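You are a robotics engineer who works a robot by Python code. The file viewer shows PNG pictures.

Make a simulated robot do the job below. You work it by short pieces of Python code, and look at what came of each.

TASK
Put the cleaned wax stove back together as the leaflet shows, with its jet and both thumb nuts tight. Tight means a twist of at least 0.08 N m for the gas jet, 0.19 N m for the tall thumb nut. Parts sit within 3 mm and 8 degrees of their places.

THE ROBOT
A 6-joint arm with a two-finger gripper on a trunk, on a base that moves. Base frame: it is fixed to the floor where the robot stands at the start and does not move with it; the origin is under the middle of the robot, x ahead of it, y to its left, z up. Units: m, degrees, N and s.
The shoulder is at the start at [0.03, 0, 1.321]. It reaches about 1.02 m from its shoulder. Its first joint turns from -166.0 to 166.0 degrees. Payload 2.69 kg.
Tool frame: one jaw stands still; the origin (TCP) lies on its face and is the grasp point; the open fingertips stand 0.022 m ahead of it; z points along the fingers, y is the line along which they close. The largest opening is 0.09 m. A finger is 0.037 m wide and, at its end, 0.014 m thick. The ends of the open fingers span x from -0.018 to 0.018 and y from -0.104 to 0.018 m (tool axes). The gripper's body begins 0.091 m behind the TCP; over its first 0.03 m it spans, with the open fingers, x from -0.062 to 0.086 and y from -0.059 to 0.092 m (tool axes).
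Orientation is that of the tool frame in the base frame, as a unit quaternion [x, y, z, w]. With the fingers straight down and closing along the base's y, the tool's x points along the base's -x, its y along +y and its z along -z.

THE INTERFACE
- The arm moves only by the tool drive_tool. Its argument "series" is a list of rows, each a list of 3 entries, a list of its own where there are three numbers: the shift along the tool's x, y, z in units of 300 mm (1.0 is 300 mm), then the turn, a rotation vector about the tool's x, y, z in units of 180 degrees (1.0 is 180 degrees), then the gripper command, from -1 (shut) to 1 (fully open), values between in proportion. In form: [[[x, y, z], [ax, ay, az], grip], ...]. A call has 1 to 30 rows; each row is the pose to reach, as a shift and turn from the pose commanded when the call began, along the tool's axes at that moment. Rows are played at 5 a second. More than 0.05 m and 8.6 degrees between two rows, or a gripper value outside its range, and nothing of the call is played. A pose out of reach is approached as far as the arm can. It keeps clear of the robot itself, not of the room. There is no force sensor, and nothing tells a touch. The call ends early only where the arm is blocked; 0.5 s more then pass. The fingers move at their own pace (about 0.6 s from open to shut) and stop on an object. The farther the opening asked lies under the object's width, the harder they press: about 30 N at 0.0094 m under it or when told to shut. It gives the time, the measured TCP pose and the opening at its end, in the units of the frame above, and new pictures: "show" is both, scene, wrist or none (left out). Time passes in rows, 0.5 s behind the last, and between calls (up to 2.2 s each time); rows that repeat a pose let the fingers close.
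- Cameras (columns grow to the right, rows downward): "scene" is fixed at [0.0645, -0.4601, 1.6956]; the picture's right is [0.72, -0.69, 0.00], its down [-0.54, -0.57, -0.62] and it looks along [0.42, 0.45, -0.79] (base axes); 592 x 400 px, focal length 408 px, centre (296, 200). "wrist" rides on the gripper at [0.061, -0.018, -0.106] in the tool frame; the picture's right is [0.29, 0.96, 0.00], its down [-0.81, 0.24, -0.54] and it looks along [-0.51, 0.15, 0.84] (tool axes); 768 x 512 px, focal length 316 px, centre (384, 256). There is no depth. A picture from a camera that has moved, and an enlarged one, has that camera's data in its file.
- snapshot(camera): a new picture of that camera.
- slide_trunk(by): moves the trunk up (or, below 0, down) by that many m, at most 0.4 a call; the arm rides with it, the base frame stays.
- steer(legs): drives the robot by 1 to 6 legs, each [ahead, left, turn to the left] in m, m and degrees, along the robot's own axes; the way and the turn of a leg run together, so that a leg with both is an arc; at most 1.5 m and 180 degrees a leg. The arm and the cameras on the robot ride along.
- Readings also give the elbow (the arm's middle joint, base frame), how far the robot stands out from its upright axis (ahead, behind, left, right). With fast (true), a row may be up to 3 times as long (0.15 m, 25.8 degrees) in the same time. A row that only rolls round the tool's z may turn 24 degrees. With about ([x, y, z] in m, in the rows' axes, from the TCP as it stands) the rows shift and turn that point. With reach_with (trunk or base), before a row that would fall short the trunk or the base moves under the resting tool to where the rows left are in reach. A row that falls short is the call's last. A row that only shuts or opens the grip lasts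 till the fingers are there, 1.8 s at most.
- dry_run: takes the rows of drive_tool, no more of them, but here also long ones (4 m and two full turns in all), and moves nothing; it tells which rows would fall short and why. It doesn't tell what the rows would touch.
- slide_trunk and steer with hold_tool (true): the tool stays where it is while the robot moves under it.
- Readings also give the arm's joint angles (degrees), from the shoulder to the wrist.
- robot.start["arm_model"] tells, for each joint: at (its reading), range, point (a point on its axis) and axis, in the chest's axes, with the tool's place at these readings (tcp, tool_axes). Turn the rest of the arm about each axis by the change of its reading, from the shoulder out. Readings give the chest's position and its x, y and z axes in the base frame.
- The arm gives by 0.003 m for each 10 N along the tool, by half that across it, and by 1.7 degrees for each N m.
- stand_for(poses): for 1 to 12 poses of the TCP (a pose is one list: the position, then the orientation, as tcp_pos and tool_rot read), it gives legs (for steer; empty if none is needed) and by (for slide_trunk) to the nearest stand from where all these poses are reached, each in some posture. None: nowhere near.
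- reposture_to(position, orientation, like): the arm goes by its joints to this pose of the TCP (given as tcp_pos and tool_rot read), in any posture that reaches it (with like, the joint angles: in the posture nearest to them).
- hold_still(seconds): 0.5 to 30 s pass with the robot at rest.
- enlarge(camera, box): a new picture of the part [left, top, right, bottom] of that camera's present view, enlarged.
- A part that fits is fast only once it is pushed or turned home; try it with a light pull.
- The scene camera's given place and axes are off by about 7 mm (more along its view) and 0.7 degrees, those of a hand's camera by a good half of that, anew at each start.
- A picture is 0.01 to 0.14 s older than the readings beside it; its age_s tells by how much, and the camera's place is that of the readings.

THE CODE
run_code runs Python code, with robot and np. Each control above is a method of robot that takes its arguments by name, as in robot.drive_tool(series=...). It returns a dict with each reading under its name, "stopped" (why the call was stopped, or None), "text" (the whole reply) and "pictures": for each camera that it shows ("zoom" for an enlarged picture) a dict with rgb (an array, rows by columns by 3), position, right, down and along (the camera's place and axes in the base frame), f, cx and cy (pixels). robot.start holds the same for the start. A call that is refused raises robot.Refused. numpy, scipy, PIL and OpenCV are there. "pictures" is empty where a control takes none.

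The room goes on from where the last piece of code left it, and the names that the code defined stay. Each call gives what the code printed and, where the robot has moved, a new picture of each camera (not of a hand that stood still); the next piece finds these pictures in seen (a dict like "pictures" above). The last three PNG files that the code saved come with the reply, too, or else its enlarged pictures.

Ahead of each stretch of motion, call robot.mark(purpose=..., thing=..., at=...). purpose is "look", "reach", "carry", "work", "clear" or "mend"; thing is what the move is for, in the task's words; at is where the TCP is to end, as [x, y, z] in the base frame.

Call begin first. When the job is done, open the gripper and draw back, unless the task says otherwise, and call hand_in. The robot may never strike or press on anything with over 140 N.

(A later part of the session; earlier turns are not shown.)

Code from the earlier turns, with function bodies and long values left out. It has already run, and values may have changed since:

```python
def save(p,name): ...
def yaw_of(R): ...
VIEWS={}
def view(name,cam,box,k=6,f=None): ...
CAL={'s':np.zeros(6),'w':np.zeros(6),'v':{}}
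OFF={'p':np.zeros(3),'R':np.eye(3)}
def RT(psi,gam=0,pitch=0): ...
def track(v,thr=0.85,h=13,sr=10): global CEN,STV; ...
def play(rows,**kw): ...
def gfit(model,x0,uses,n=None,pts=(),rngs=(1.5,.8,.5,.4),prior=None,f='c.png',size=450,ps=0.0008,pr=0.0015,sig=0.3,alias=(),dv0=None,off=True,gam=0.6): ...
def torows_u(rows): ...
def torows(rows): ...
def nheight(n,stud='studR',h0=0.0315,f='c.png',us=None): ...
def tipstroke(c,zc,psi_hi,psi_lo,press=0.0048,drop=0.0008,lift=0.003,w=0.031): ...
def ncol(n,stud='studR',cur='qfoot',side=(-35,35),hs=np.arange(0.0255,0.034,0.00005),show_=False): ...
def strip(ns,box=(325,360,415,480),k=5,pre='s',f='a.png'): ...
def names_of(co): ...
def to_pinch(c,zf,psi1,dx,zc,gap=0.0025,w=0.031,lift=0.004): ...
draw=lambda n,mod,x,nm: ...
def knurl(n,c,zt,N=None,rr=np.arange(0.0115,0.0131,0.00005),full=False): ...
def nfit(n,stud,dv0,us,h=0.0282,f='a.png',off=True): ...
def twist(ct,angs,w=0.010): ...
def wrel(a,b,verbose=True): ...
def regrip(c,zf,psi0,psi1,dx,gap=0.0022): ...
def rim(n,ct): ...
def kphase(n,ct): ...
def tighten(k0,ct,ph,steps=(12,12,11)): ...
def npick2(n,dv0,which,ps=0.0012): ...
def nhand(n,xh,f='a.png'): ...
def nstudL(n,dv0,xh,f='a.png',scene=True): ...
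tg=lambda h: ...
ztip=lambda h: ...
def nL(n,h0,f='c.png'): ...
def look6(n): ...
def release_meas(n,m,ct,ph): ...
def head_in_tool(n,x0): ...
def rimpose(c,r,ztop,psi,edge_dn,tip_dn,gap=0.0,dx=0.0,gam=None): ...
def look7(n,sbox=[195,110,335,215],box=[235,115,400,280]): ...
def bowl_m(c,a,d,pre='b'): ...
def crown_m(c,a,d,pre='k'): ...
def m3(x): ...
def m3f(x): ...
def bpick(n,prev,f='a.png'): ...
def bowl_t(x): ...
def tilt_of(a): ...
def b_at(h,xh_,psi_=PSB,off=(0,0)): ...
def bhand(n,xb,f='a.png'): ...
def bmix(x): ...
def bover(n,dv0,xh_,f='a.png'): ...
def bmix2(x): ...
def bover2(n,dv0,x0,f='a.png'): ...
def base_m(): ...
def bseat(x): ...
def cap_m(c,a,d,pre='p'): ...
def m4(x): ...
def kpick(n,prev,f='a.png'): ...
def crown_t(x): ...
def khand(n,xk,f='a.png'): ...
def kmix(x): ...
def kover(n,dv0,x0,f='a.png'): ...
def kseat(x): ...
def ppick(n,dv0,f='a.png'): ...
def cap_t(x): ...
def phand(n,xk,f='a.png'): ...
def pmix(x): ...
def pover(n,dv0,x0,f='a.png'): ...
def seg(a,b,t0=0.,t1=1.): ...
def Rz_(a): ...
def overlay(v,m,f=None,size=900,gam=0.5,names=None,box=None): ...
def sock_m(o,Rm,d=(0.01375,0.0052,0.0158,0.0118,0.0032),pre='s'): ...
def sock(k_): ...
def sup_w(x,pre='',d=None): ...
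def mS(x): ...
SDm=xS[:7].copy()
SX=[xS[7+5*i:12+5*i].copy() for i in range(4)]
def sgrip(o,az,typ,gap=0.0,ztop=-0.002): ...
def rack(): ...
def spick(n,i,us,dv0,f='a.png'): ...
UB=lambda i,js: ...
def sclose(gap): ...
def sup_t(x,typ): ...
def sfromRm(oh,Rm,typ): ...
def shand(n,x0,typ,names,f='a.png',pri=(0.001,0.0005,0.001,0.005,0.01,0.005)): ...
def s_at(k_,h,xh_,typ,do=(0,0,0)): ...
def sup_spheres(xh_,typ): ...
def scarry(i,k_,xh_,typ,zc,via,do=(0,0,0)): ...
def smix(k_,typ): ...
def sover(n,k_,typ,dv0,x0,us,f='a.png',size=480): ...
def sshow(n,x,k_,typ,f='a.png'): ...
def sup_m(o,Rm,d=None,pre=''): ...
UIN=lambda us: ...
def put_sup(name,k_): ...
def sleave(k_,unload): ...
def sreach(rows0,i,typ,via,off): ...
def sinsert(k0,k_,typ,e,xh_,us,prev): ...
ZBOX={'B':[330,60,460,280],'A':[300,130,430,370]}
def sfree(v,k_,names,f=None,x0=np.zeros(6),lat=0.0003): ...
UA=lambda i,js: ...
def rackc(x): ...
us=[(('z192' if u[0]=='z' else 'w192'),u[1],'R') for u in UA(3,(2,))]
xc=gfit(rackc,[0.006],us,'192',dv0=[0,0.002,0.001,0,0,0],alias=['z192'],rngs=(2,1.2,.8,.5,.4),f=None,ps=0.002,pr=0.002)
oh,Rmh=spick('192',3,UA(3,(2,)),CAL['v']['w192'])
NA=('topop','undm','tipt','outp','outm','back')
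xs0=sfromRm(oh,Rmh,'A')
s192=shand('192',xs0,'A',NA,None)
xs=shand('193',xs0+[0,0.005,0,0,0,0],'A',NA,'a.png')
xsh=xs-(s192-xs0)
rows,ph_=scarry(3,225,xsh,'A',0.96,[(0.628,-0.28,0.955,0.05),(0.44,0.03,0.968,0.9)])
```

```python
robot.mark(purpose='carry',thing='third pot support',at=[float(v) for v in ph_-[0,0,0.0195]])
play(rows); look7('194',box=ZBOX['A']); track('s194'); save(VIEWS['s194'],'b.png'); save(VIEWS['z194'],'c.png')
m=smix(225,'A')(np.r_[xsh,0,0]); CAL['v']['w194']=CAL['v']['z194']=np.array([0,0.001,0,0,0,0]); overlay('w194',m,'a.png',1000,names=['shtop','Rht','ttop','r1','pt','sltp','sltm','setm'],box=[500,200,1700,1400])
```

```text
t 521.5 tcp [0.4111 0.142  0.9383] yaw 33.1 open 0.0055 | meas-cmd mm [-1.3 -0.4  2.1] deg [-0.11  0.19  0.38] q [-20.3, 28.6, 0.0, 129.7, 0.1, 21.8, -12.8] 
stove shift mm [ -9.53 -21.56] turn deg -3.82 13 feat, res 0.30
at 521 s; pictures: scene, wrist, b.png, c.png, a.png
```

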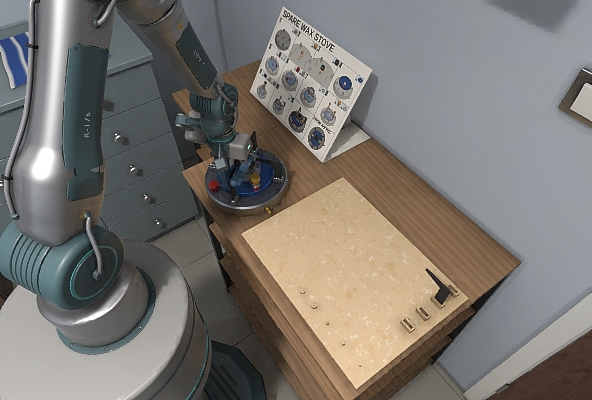

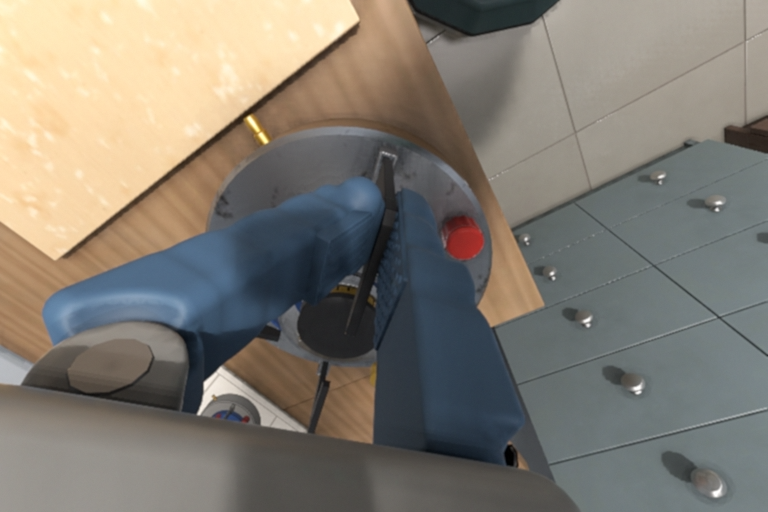

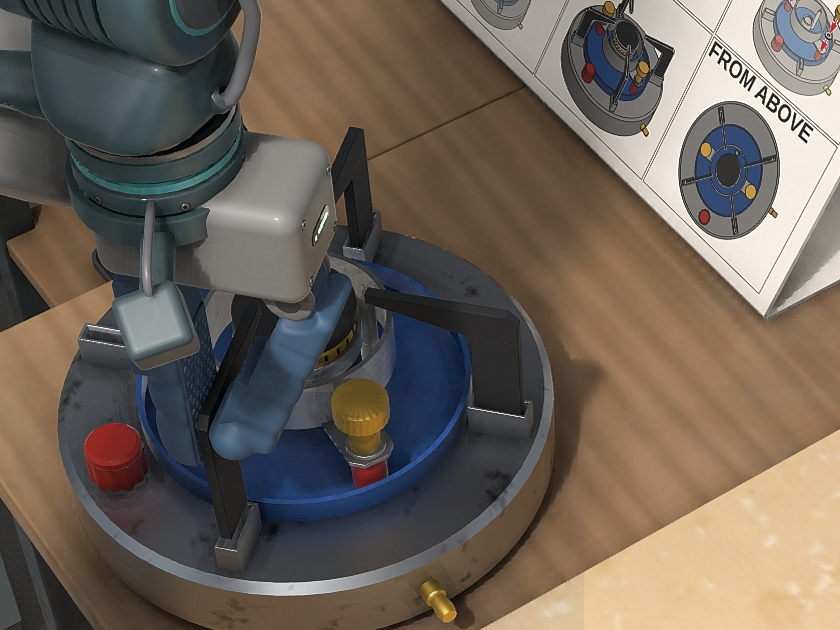

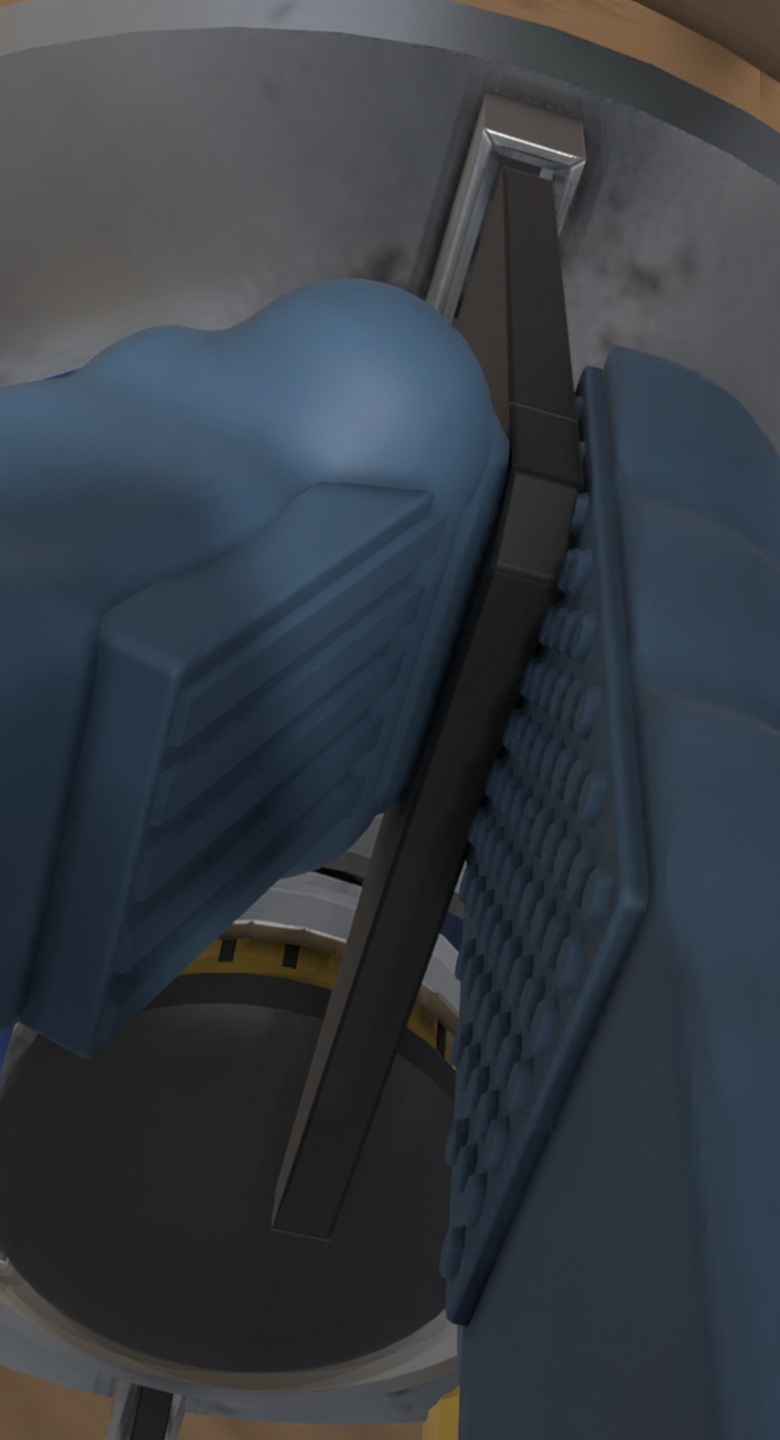

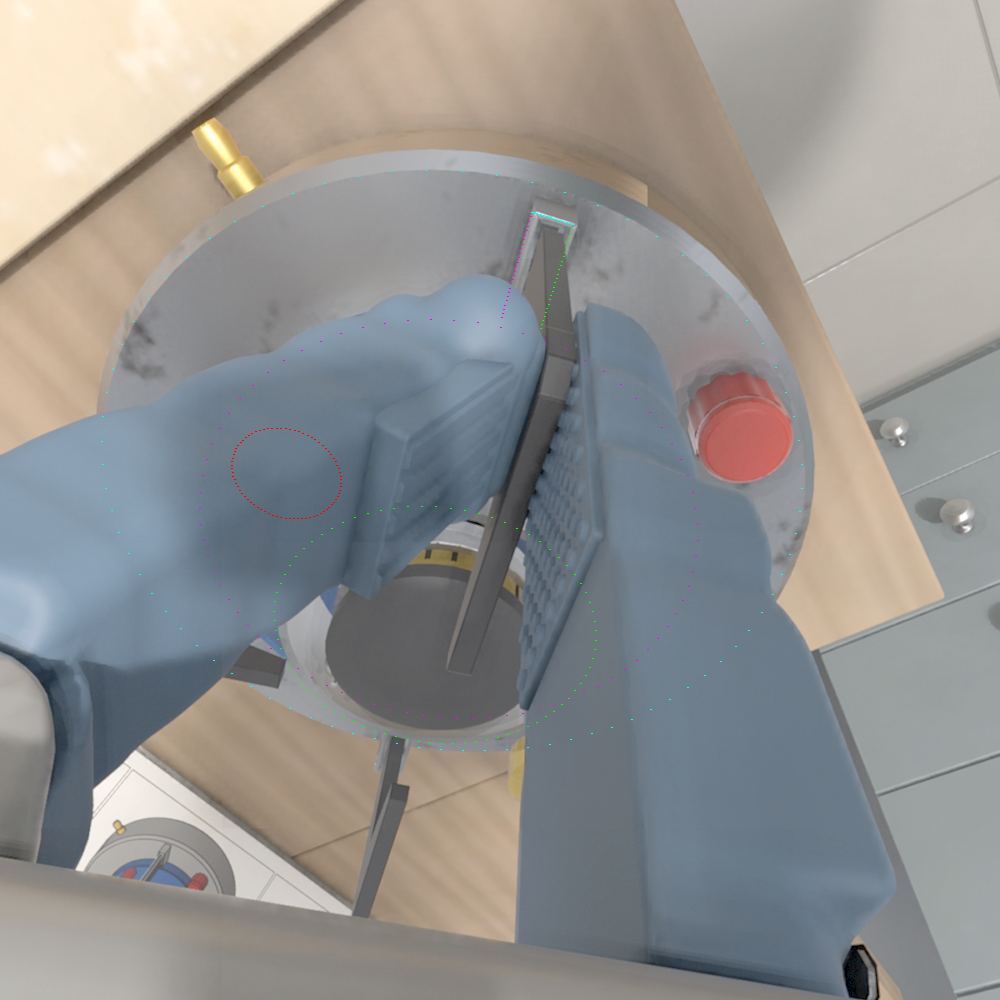

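```python
U225=[('w','r1',(-75,65)),('w','shtop',(150,210)),('z','sltm'),('z','setm'),('z','svmm'),('z','svmp'),('tz','htopop'),('tz','hundm'),('tz','htipt'),('tz','hback'),('tz','houtp'),('tz','houtlp'),('tz','houtlm'),('tz','hendo'),('ts','houtlp'),('ts','hinlm'),('ts','hbotm')]
x5,e,rr=sover('194',225,'A',[0,0.001,0,0,0,0],np.r_[xsh[0],-0.0029,xsh[2],0.003,xsh[4:],0,0],U225,f='c.png',size=480); sshow('194',x5,225,'A')
```

```text
fit [ 0.0025 -0.0033  0.0745  0.0101 -0.0037 -0.0038 -0.     -0.0005] res 0.036 dv [ 0.61  0.85 -0.15] [-0.01 -0.05 -0.04]
OFF [-0.73 -0.    1.34] [-0.04  0.16  0.37]
foot in socket frame (in, across, up) [-1.08  0.81 20.44] turn [-0.58 -0.02  0.19]
at 521 s; pictures: c.png, a.png
```

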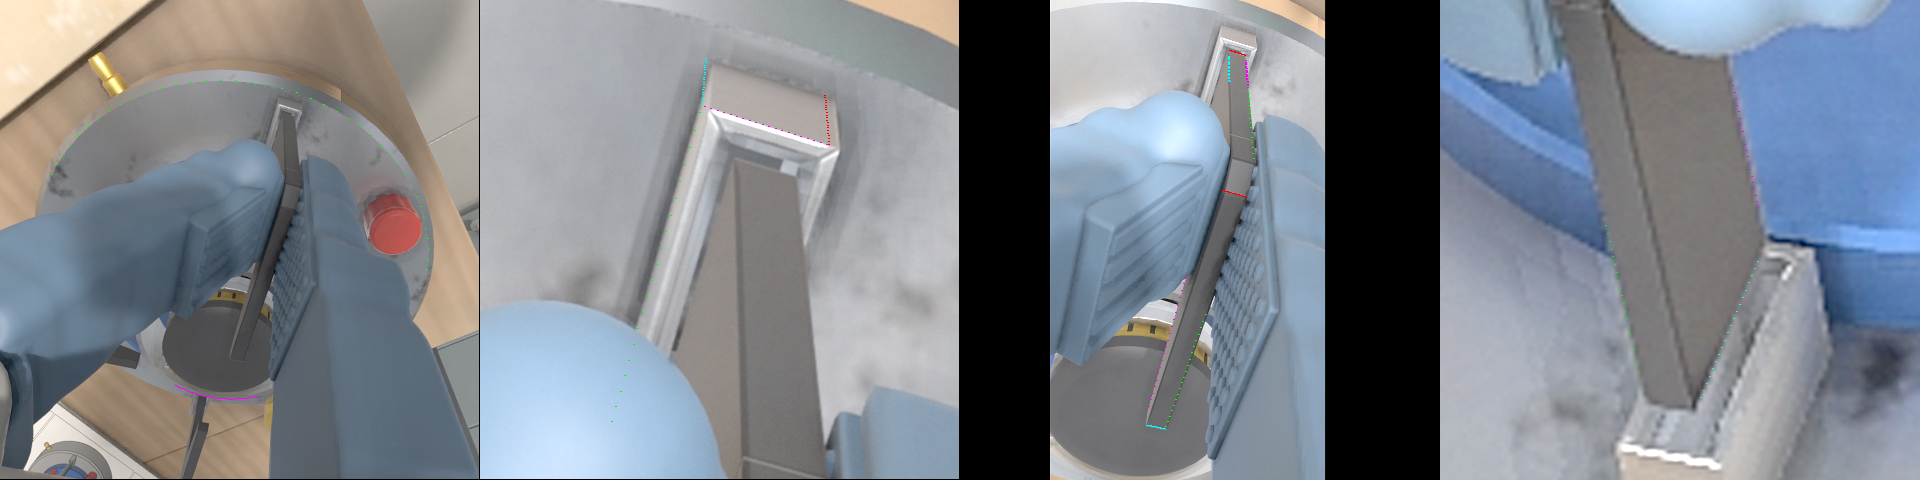

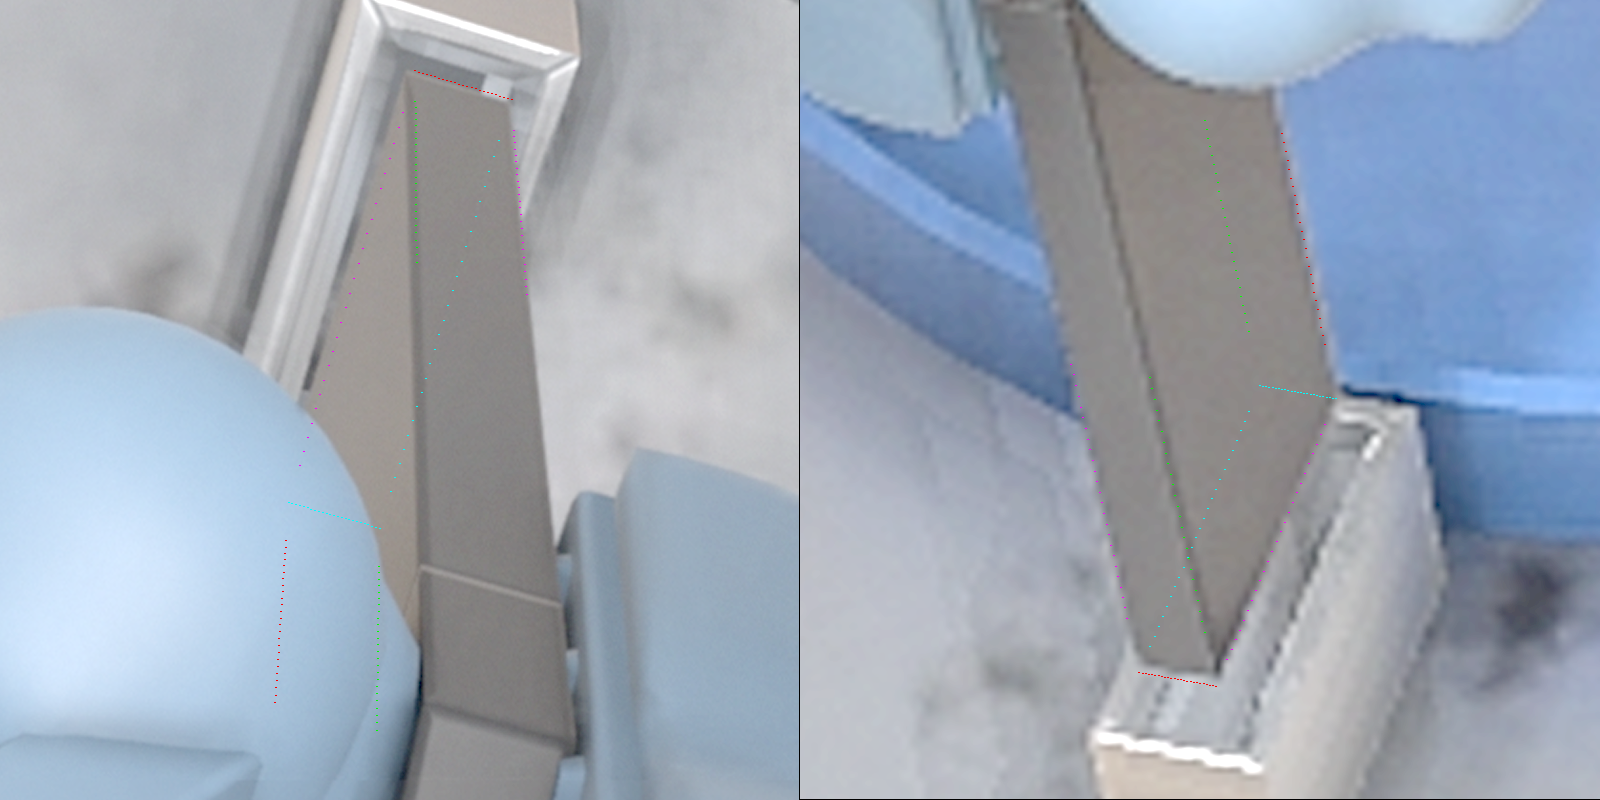

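```python
U225=[u if u!=('z','sltm') else ('z','slbm') for u in U225]
UIN=lambda us:[u for u in us if u[1] not in ('hbotp','hinlp','hinlm','houtlm','houtlp','hbotm','hendo')]
x5,e,rr=sover('194',225,'A',CAL['v']['w194'],np.r_[x5[:6],0,0],U225,f=None)
xsh=x5[:6].copy(); e=sinsert(195,225,'A',np.r_[-0.0008,0.0003,e[2]],xsh,U225,'194')
```

```text
fit [ 0.0026 -0.0034  0.0744  0.0143 -0.0037 -0.0008 -0.      0.0002] res 0.033 dv [ 0.62  0.86 -0.1 ] [ 0.   -0.02 -0.06]
OFF [-0.71  0.01  1.39] [-0.03  0.19  0.35]
foot in socket frame (in, across, up) [-1.14  0.05 20.55] turn [-0.79 -0.   -0.  ]
t 522.5 tcp [0.4125 0.1423 0.9277] yaw 32.5 open 0.0055 | meas-cmd mm [-0.7 -0.3  2.6] deg [-0.12 -0.17 -0.2 ] q [-20.5, 30.2, 0.0, 129.7, -0.6, 19.9, -11.6] 
stove shift mm [ -9.61 -21.54] turn deg -3.82 14 feat, res 0.31
fit [ 0.0027 -0.0032  0.0744  0.0143 -0.0028  0.0034  0.0002  0.0002] res 0.028 dv [-0.82  0.33  0.75] [ 0.06 -0.03  0.02]
OFF [-1.24 -0.12  3.34] [-0.04 -0.18 -0.09]
foot in socket frame (in, across, up) [-0.71 -0.28 11.52] turn [-1.   -0.25 -0.68]
t 523.3 tcp [0.412  0.1426 0.9175] yaw 32.5 open 0.0055 | meas-cmd mm [-1.2 -0.   8.9] deg [-0.05 -0.03 -0.2 ] q [-20.4, 31.8, 0.0, 129.3, -0.3, 18.7, -12.0] 
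stove shift mm [ -9.54 -21.84] turn deg -3.84 12 feat, res 0.34
fit [ 0.0026 -0.0031  0.0741  0.0136 -0.005   0.0032 -0.      0.0001] res 0.029 dv [ 0.3  -0.24 -0.21] [ 0.03 -0.02  0.01]
OFF [-0.69 -0.33  8.44] [-0.01 -0.09 -0.1 ]
foot in socket frame (in, across, up) [-0.02 -0.24  0.34] turn [-0.89 -0.33 -0.66]
at 523 s; pictures: scene, wrist, a.png, b.png
```

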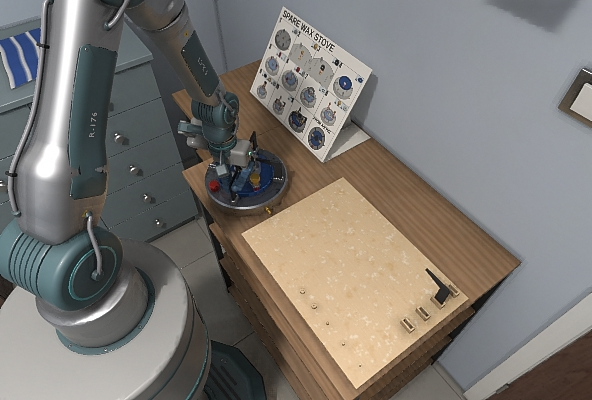

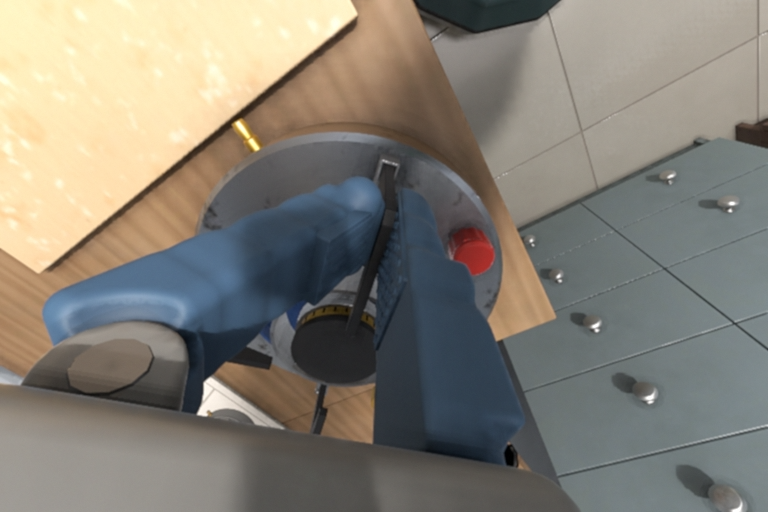

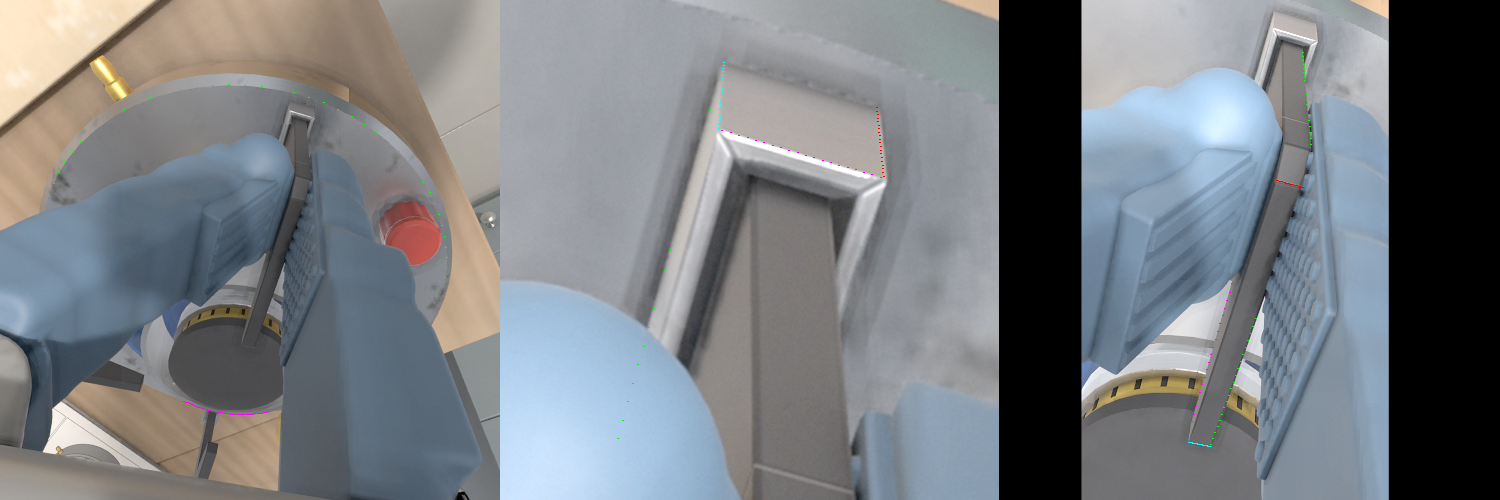

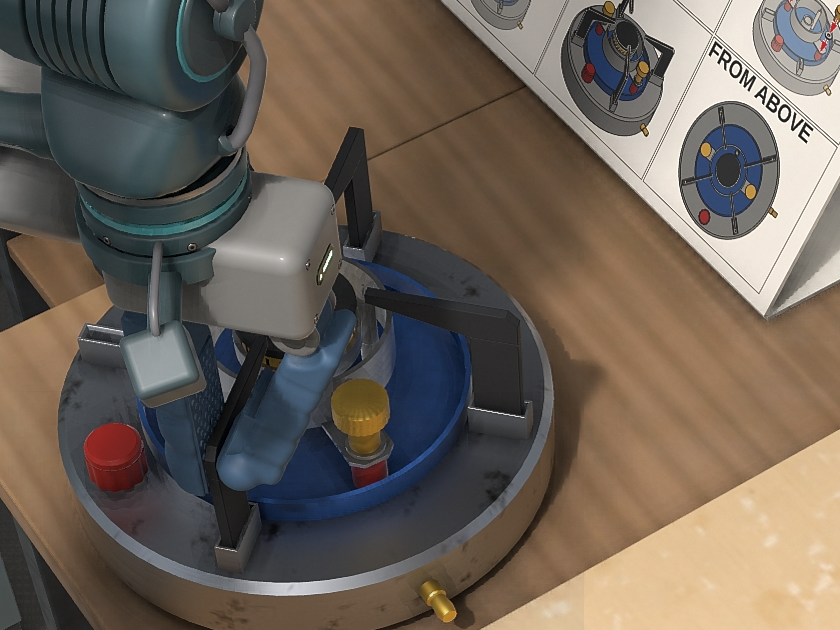

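```python
from PIL import Image
r=robot.snapshot(camera='scene'); im=Image.fromarray(r['pictures']['scene']['rgb']).resize((1184,800),Image.LANCZOS); im.save('a.png')
r=robot.enlarge(camera='scene',box=[195,100,345,215]); Image.fromarray(r['pictures']['zoom']['rgb']).save('b.png')
```

```text
at 523 s; pictures: a.png, b.png
```

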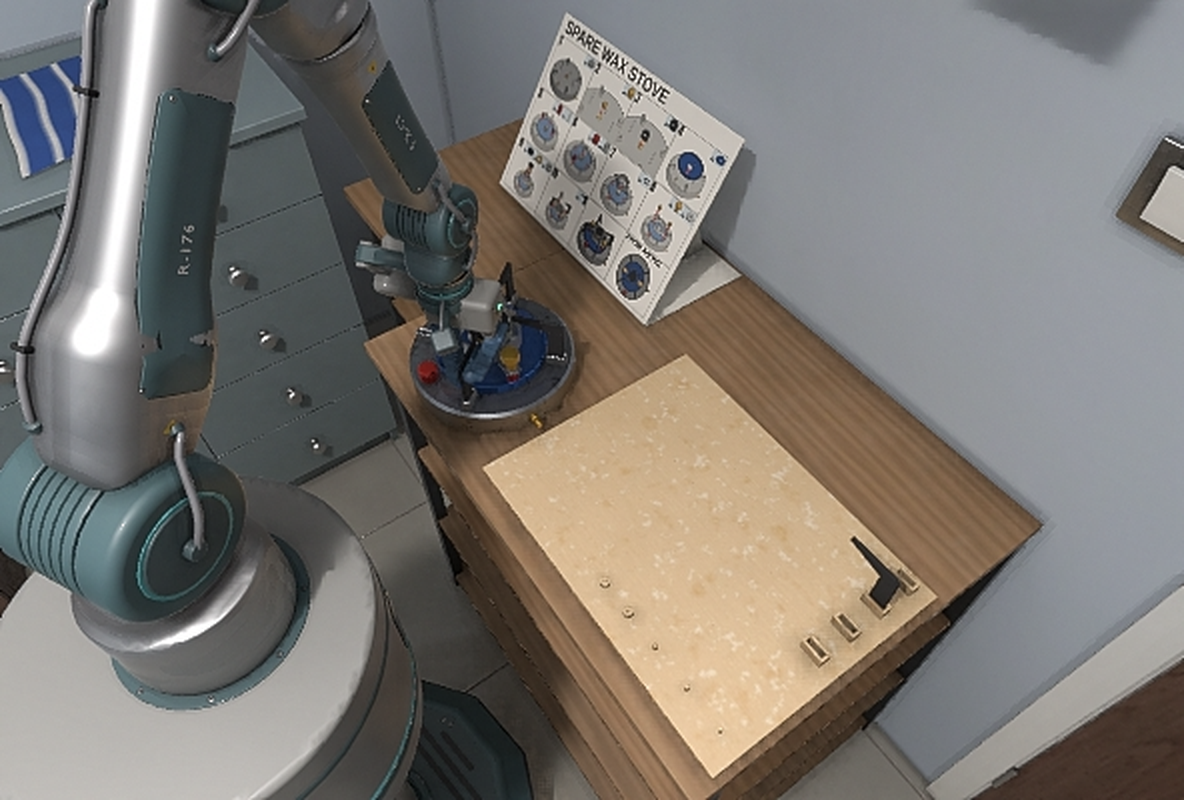

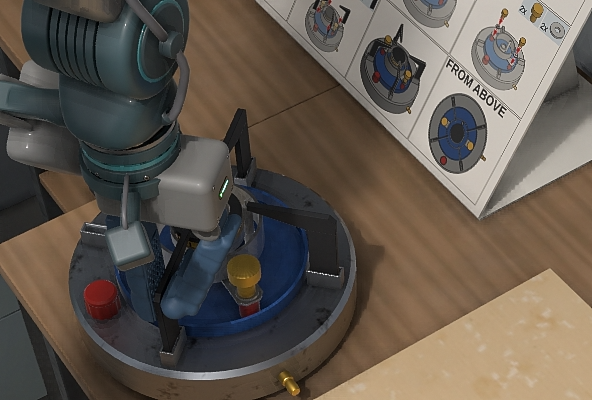

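```python
OFF_keep={k:v.copy() for k,v in OFF.items()}
r0=sleave(225,0.007); rows,pg=sreach(r0,2,'A',[(0.44,0.04,0.975,0.15)],[0.0,0.0003,0.0025])
print(len(r0),len(rows),pg)
for p,R,w in r0+rows: print(p.round(4),round(yaw_of(R),1),round(w,4))
```

```text
23 rows; q min [ -21.   24.    0.   76.   -1.   19. -117.] max [ 36.  58.   0. 129.  -0.  49. -11.] end [  36.   58.    0.   76.   -0.   46. -117.] max step [ 6.  4.  0.  7.  0.  3. 10.] err 0.0
path: S225/edge -5.3 @0.2  sup2/fixed 3.2 @21.2  nutR/tip 19.4 @1.8  ring/tip 29.0 @0.2  sock2/fixed 30.4 @0.2  trayw/fixed 34.4 @0.2  studR/tip 35.0 @1.8
every row is in reach
4 19 [ 0.569  -0.3863  0.8832]
[0.4132 0.1426 0.9156] 32.7 0.0
[0.4132 0.1426 0.9156] 32.7 0.016
[0.4132 0.1426 0.9156] 32.7 0.016
[0.4113 0.1456 0.9176] 32.7 0.016
[0.4113 0.1456 0.9255] 32.7 0.016
[0.4113 0.1456 0.9458] 32.7 0.016
[0.4139 0.1358 0.9631] 33.4 0.016
[0.4237 0.0999 0.9686] 35.8 0.016
[0.4351 0.058  0.9711] 38.7 0.016
[0.4478 0.0165 0.9702] 42.4 0.016
[ 0.4615 -0.0246  0.9664] 46.8 0.016
[ 0.4752 -0.0658  0.9625] 51.3 0.016
[ 0.4889 -0.1069  0.9585] 55.7 0.016
[ 0.5027 -0.148   0.9546] 60.1 0.016
[ 0.5164 -0.1892  0.9507] 64.5 0.016
[ 0.5301 -0.2303  0.9468] 69.0 0.016
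[ 0.5439 -0.2714  0.9429] 73.4 0.016
[ 0.5576 -0.3126  0.939 ] 77.8 0.016
[ 0.5675 -0.3516  0.9338] 81.0 0.016
[ 0.569  -0.3801  0.9239] 81.5 0.016
[ 0.569  -0.3866  0.9063] 81.5 0.016
[ 0.569  -0.3866  0.8878] 81.5 0.016
[ 0.569  -0.3866  0.8807] 81.5 0.016
at 523 s; pictures: scene, wrist
```

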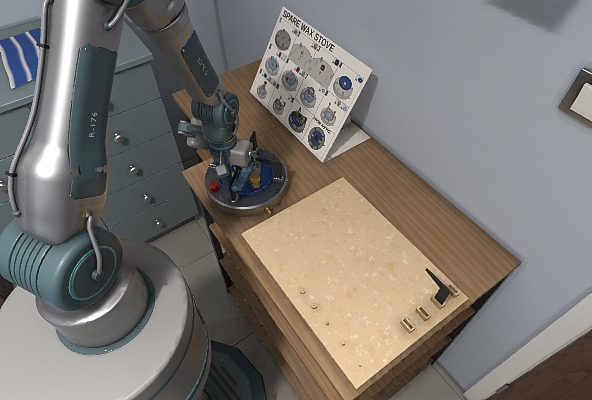

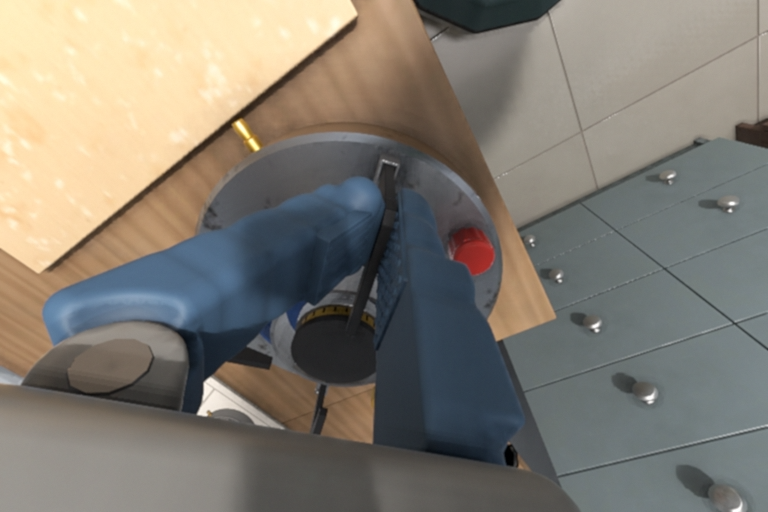

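```python
robot.mark(purpose='clear',thing='pot support',at=[float(v) for v in (rows[1][0]+OFF['p']).round(4)])
play(r0+rows[:2])
robot.mark(purpose='reach',thing='pot support',at=[float(v) for v in pg.round(4)])
play(rows[2:])
look7('197',[380,240,480,345],ZBOX['A'])
oh,Rmh=spick('197',2,UA(2,()),[0,0.0025,0.0012,0,0,0])
view('f197','scene',[195,110,335,215],6); save(VIEWS['f197'],'b.png')
```

```text
t 525.1 tcp [0.4105 0.1437 0.9467] yaw 32.8 open 0.0163 | meas-cmd mm [-0.8 -1.9  0.9] deg [0.03 0.11 0.05] q [-20.7, 27.4, 0.0, 129.5, -0.1, 23.1, -11.9] 
t 529.5 tcp [ 0.5709 -0.3878  0.8824] yaw 81.4 open 0.0163 | meas-cmd mm [ 1.9 -1.2  1.7] deg [ 0.01 -0.11 -0.07] q [35.7, 57.9, 0.0, 76.3, 0.1, 45.6, -117.1] 
fit [0.] res 0.091 dv [-0.13  1.51  0.29] [ 0.02  0.04 -0.04]
OFF [2.58 0.84 1.44] [ 0.05 -0.05 -0.15]
top over leg in tool [ 4.83 -4.07 -3.05] normal in tool [ 0.0035  1.     -0.0027]
at 530 s; pictures: scene, wrist, a.png, b.png
```

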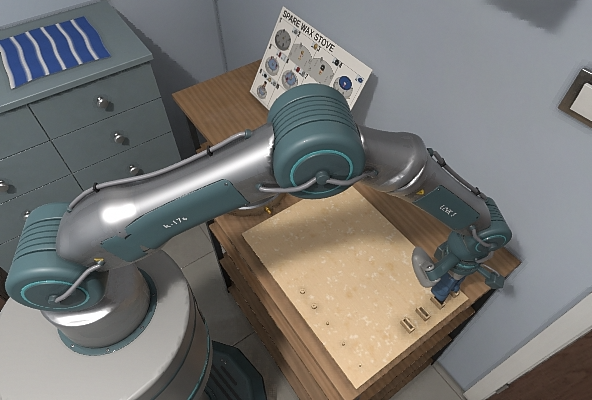

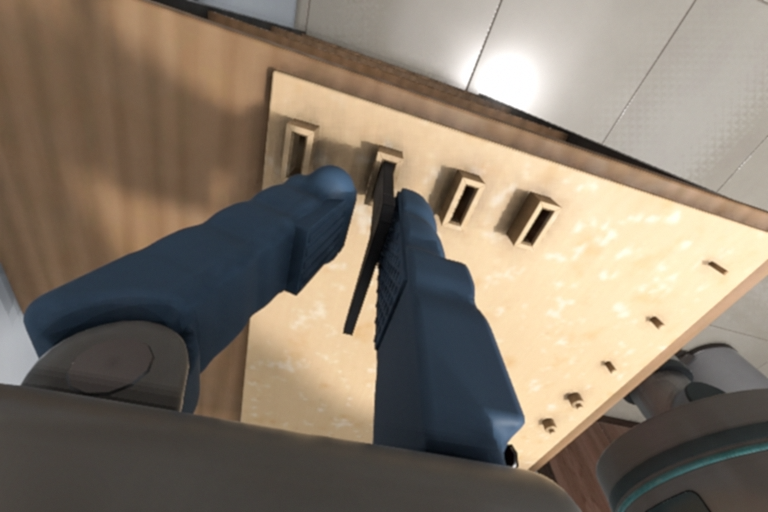

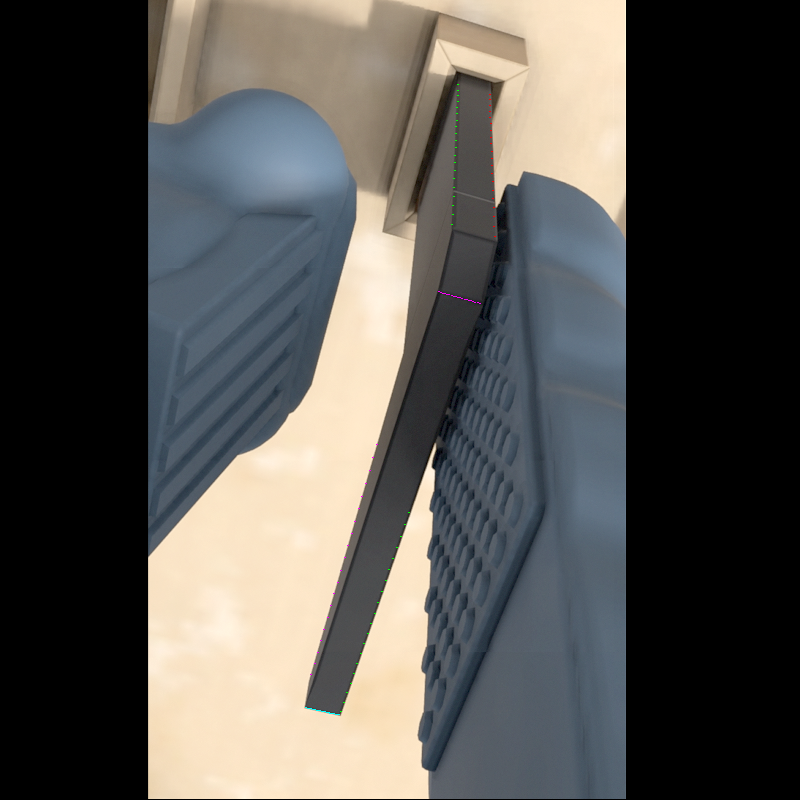

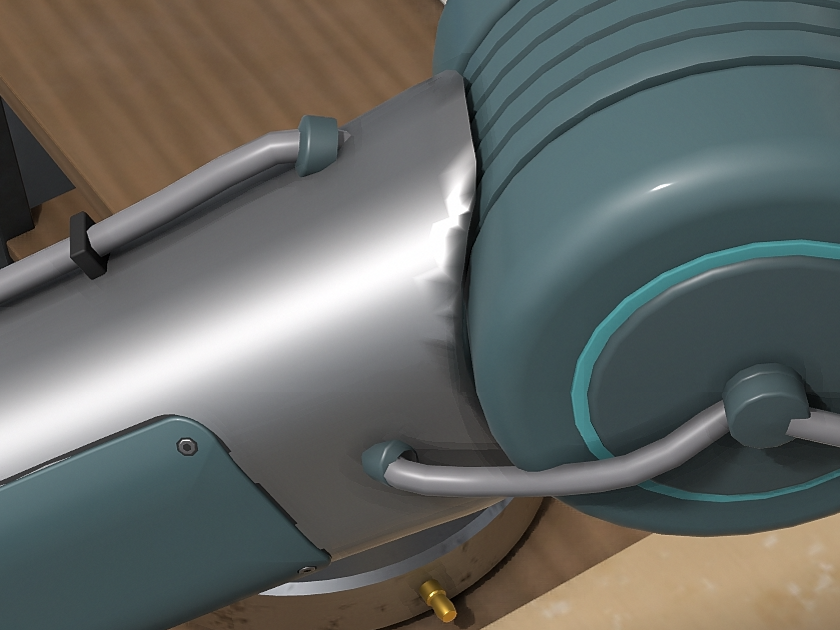

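```python
gap=0.00137
sclose(gap)
look7('198',[380,240,480,345],ZBOX['A'])
xs0=sfromRm(oh,Rmh,'A'); s=shand('197',xs0,'A',NA,None); xs=shand('198',xs0+[0,gap,0,0,0,0],'A',NA); xsh=xs-(s-xs0)
print(xs0.round(4),xs.round(4),xsh.round(4))
```

```text
t 530.8 tcp [ 0.5712 -0.3877  0.8825] yaw 81.4 open 0.0052 | meas-cmd mm [ 0.9 -0.9  1.8] deg [ 0.27  0.11 -0.07] q [35.7, 58.1, 0.0, 75.8, 0.1, 46.0, -117.1] 
fit [ 0.0052 -0.004   0.0723 -0.0009  0.0015 -0.0044] res 0.070
fit [ 0.0046 -0.0028  0.0725  0.0014 -0.0027 -0.0073] res 0.038
[ 0.0048 -0.0039  0.0726 -0.0027  0.0001 -0.0035] [ 0.0046 -0.0028  0.0725  0.0014 -0.0027 -0.0073] [ 0.0042 -0.0026  0.0728 -0.0003 -0.0041 -0.0064]
at 531 s; pictures: scene, wrist, a.png
```

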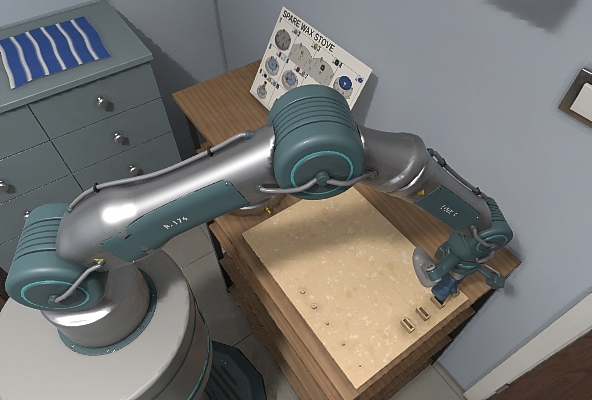

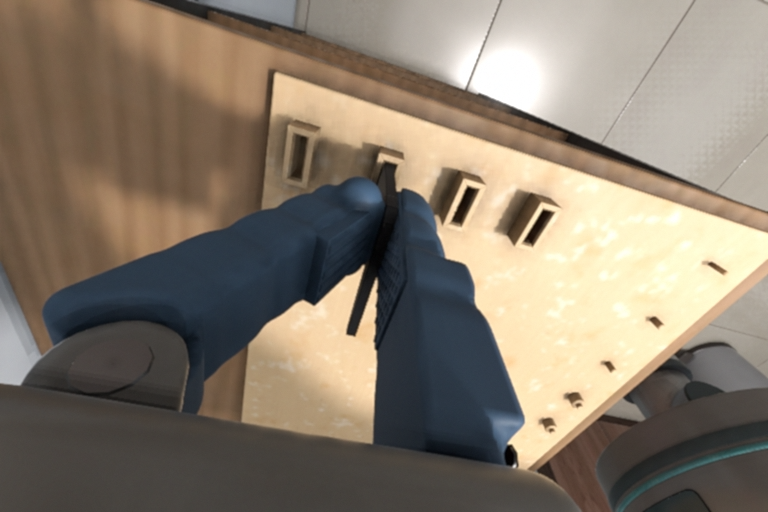

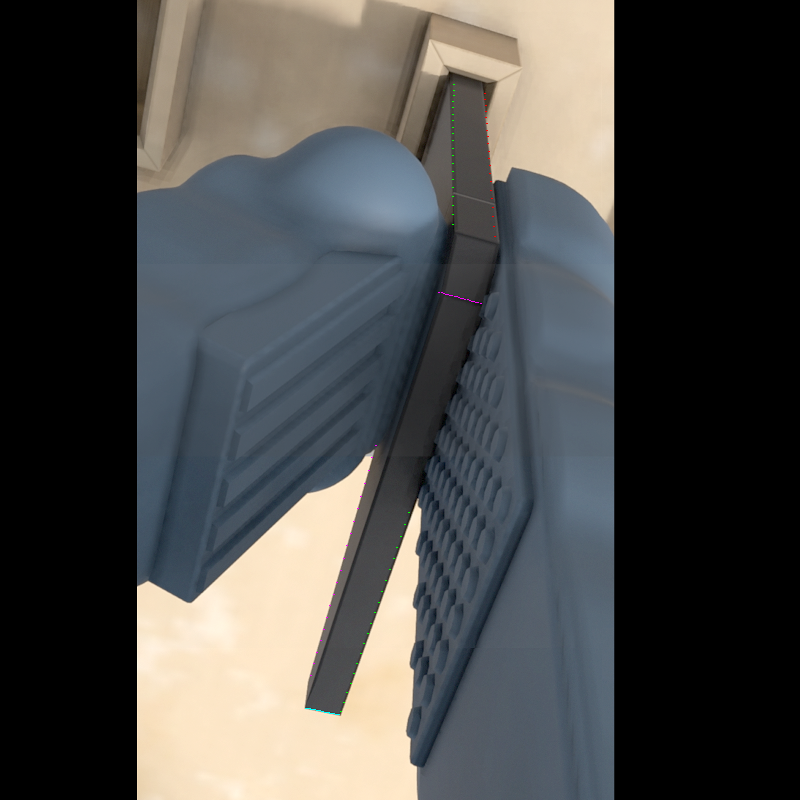

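```python
OFF_keep={k:v.copy() for k,v in OFF.items()}
xsh2=xsh.copy(); xsh2[1]=-0.0031; xsh2[3]=0.008   # it settles flat on the pad once out of the rack, as the others did
rows,ph_=scarry(2,135,xsh2,'A',0.985,[(0.485,0.04,1.008,0.62),(0.452,0.21,1.012,0.93)])
print(len(rows),ph_)
for p,R,w in rows: print(p.round(4),round(yaw_of(R),1),round(w,4))
```

```text
25 rows; q min [ -33.   24.    0.   76.   -0.   30. -117.] max [ 35.  57.   0. 120.   0.  48.  90.] end [-33.  35.   0. 114.   0.  30.  90.] max step [ 5.  4.  0.  7.  0.  3. 13.] err 0.0
path: nutL/fixed 33.5 @25.0  ring/fixed 35.4 @25.0  capS/fixed 46.1 @25.0  bowlS/fixed 50.5 @25.0  crownS/fixed 50.5 @25.0  studL/fixed 50.9 @25.0  sock1/fixed 53.8 @25.0
every row is in reach
held: sock1 3.5 @25.0  trayw 10.7 @25.0  table 10.8 @0.2  trayf 19.3 @25.0  S225 19.3 @18.6
25 [0.444  0.2655 0.9349]
[ 0.5703 -0.3868  0.8856] 81.5 0.0
[ 0.5703 -0.3868  0.8983] 81.5 0.0
[ 0.5693 -0.3818  0.9113] 80.5 0.0
[ 0.5635 -0.353   0.9212] 74.6 0.0
[ 0.5558 -0.3142  0.9297] 66.8 0.0
[ 0.548  -0.2754  0.9382] 59.0 0.0
[ 0.5402 -0.2366  0.9467] 51.2 0.0
[ 0.5325 -0.1978  0.9552] 43.4 0.0
[ 0.5247 -0.159   0.9638] 35.5 0.0
[ 0.517  -0.1202  0.9723] 27.7 0.0
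[ 0.5092 -0.0814  0.9808] 19.9 0.0
[ 0.5014 -0.0426  0.9893] 12.1 0.0
[ 0.4937 -0.0038  0.9979] 4.2 0.0
[0.4861 0.034  1.0054] -3.6 0.0
[0.4796 0.067  1.0082] -11.4 0.0
[0.4736 0.098  1.009 ] -19.2 0.0
[0.4676 0.1289 1.0097] -27.1 0.0
[0.4616 0.1599 1.0104] -34.9 0.0
[0.4556 0.1909 1.0111] -42.7 0.0
[0.4498 0.2249 1.0038] -50.1 0.0
[0.4451 0.2572 0.9866] -55.8 0.0
[0.4438 0.266  0.9702] -57.4 0.0
[0.4438 0.266  0.9546] -57.4 0.0
[0.4438 0.266  0.9401] -57.4 0.0
[0.4438 0.266  0.9345] -57.4 0.0
at 531 s; pictures: scene, wrist
```

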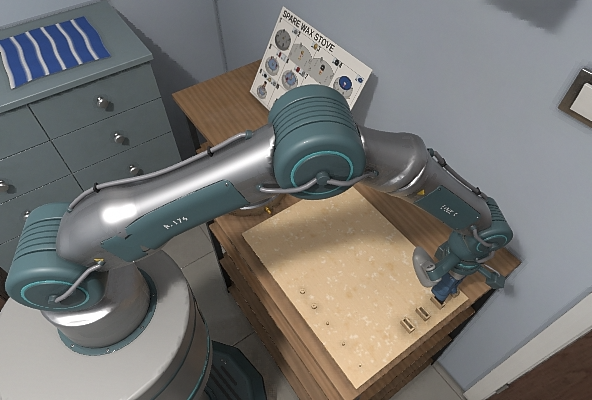

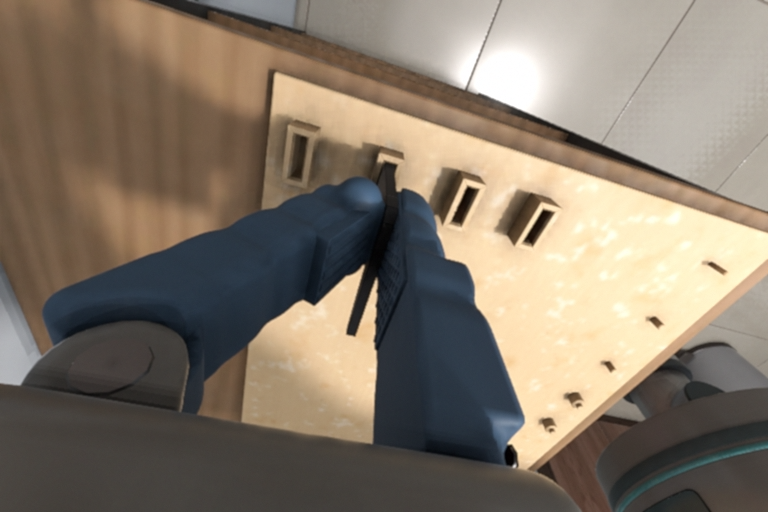

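```python
rows[1]=(rows[1][0]+[0,0,0.001],rows[1][1],rows[1][2])
rows[2]=(np.array([0.5698,-0.3843,0.9130]),RT(81.0)@(RT(yaw_of(rows[2][1])).T@rows[2][1]),rows[2][2])
robot.mark(purpose='carry',thing='pot support',at=[float(v) for v in (ph_-[0,0,0.0195]).round(4)])
play(rows)
look7('199',box=ZBOX['A']); track('s199')
save(VIEWS['s199'],'b.png'); save(VIEWS['z199'],'c.png')
```

```text
t 536.8 tcp [0.4429 0.2644 0.9345] yaw -57.2 open 0.0052 | meas-cmd mm [-0.9 -1.6 -0. ] deg [-0.04 -0.08  0.13] q [-32.6, 35.2, 0.0, 115.3, 0.4, 28.9, 89.4] 
stove shift mm [ -9.53 -21.54] turn deg -3.81 13 feat, res 0.22
at 537 s; pictures: scene, wrist, b.png, c.png
```

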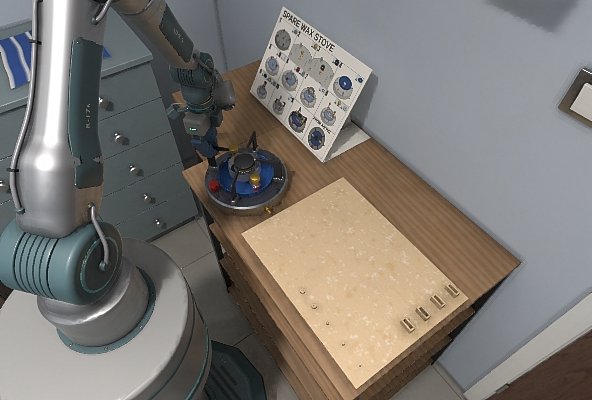

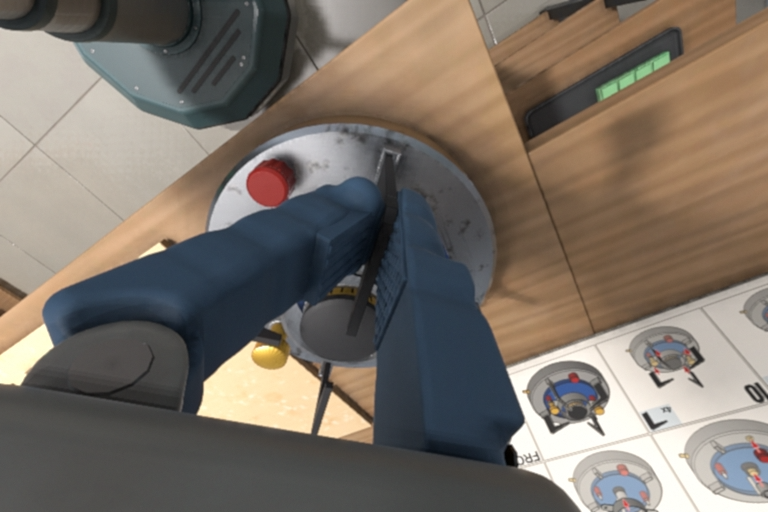

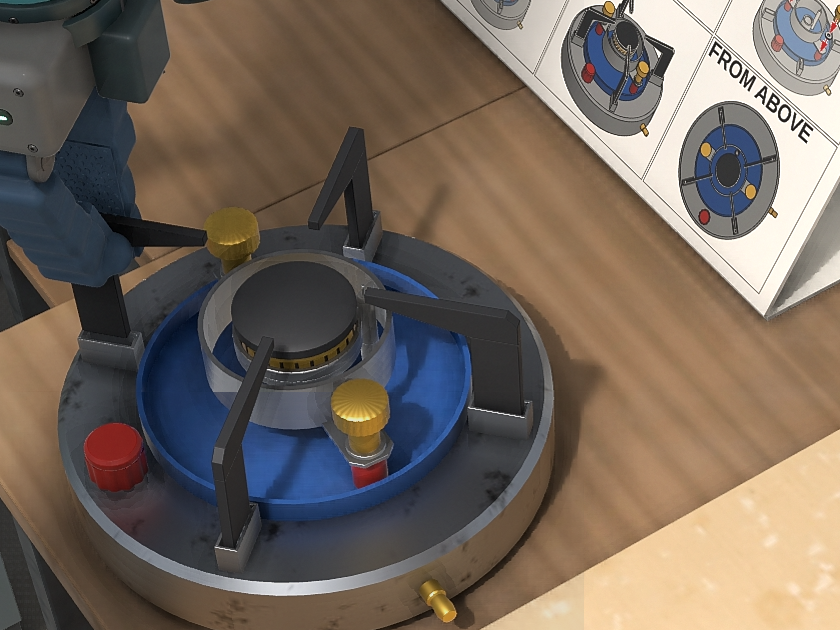

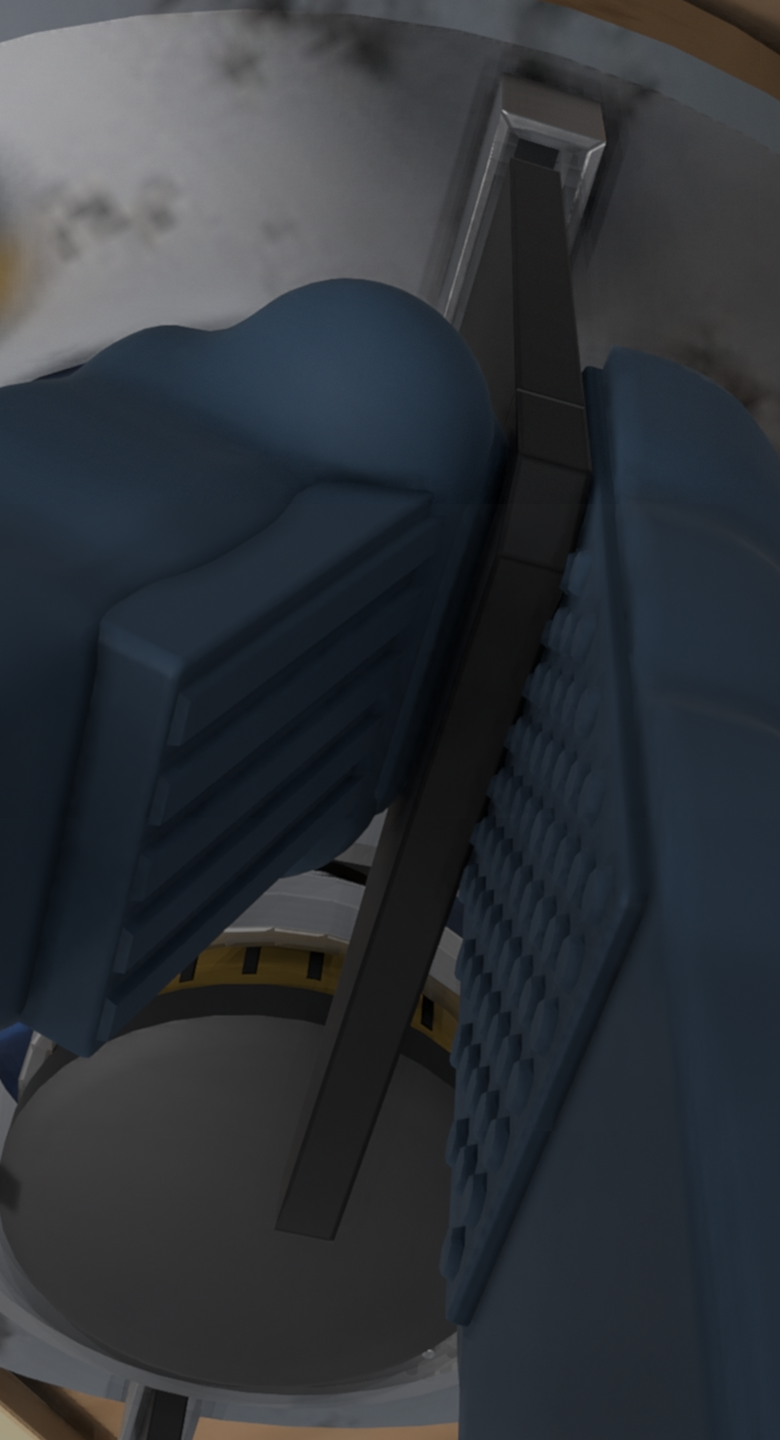

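```python
U135=[u for u in U225 if u[0]!='ts']
x5,e,rr=sover('199',135,'A',[0,0.001,0,0,0,0],np.r_[xsh2,0,0],U135)
sshow('199',x5,135,'A',f='b.png')
```

```text
fit [ 0.004  -0.0031  0.073   0.0126 -0.006  -0.0031  0.0017  0.0007] res 0.039 dv [ 0.83 -0.03 -1.98] [-0.01  0.01  0.05]
OFF [-0.35 -1.03 -2.04] [-0.03 -0.06  0.25]
foot in socket frame (in, across, up) [-1.06 -1.73 16.89] turn [-0.33 -0.1  -0.07]
at 537 s; pictures: a.png, b.png
```

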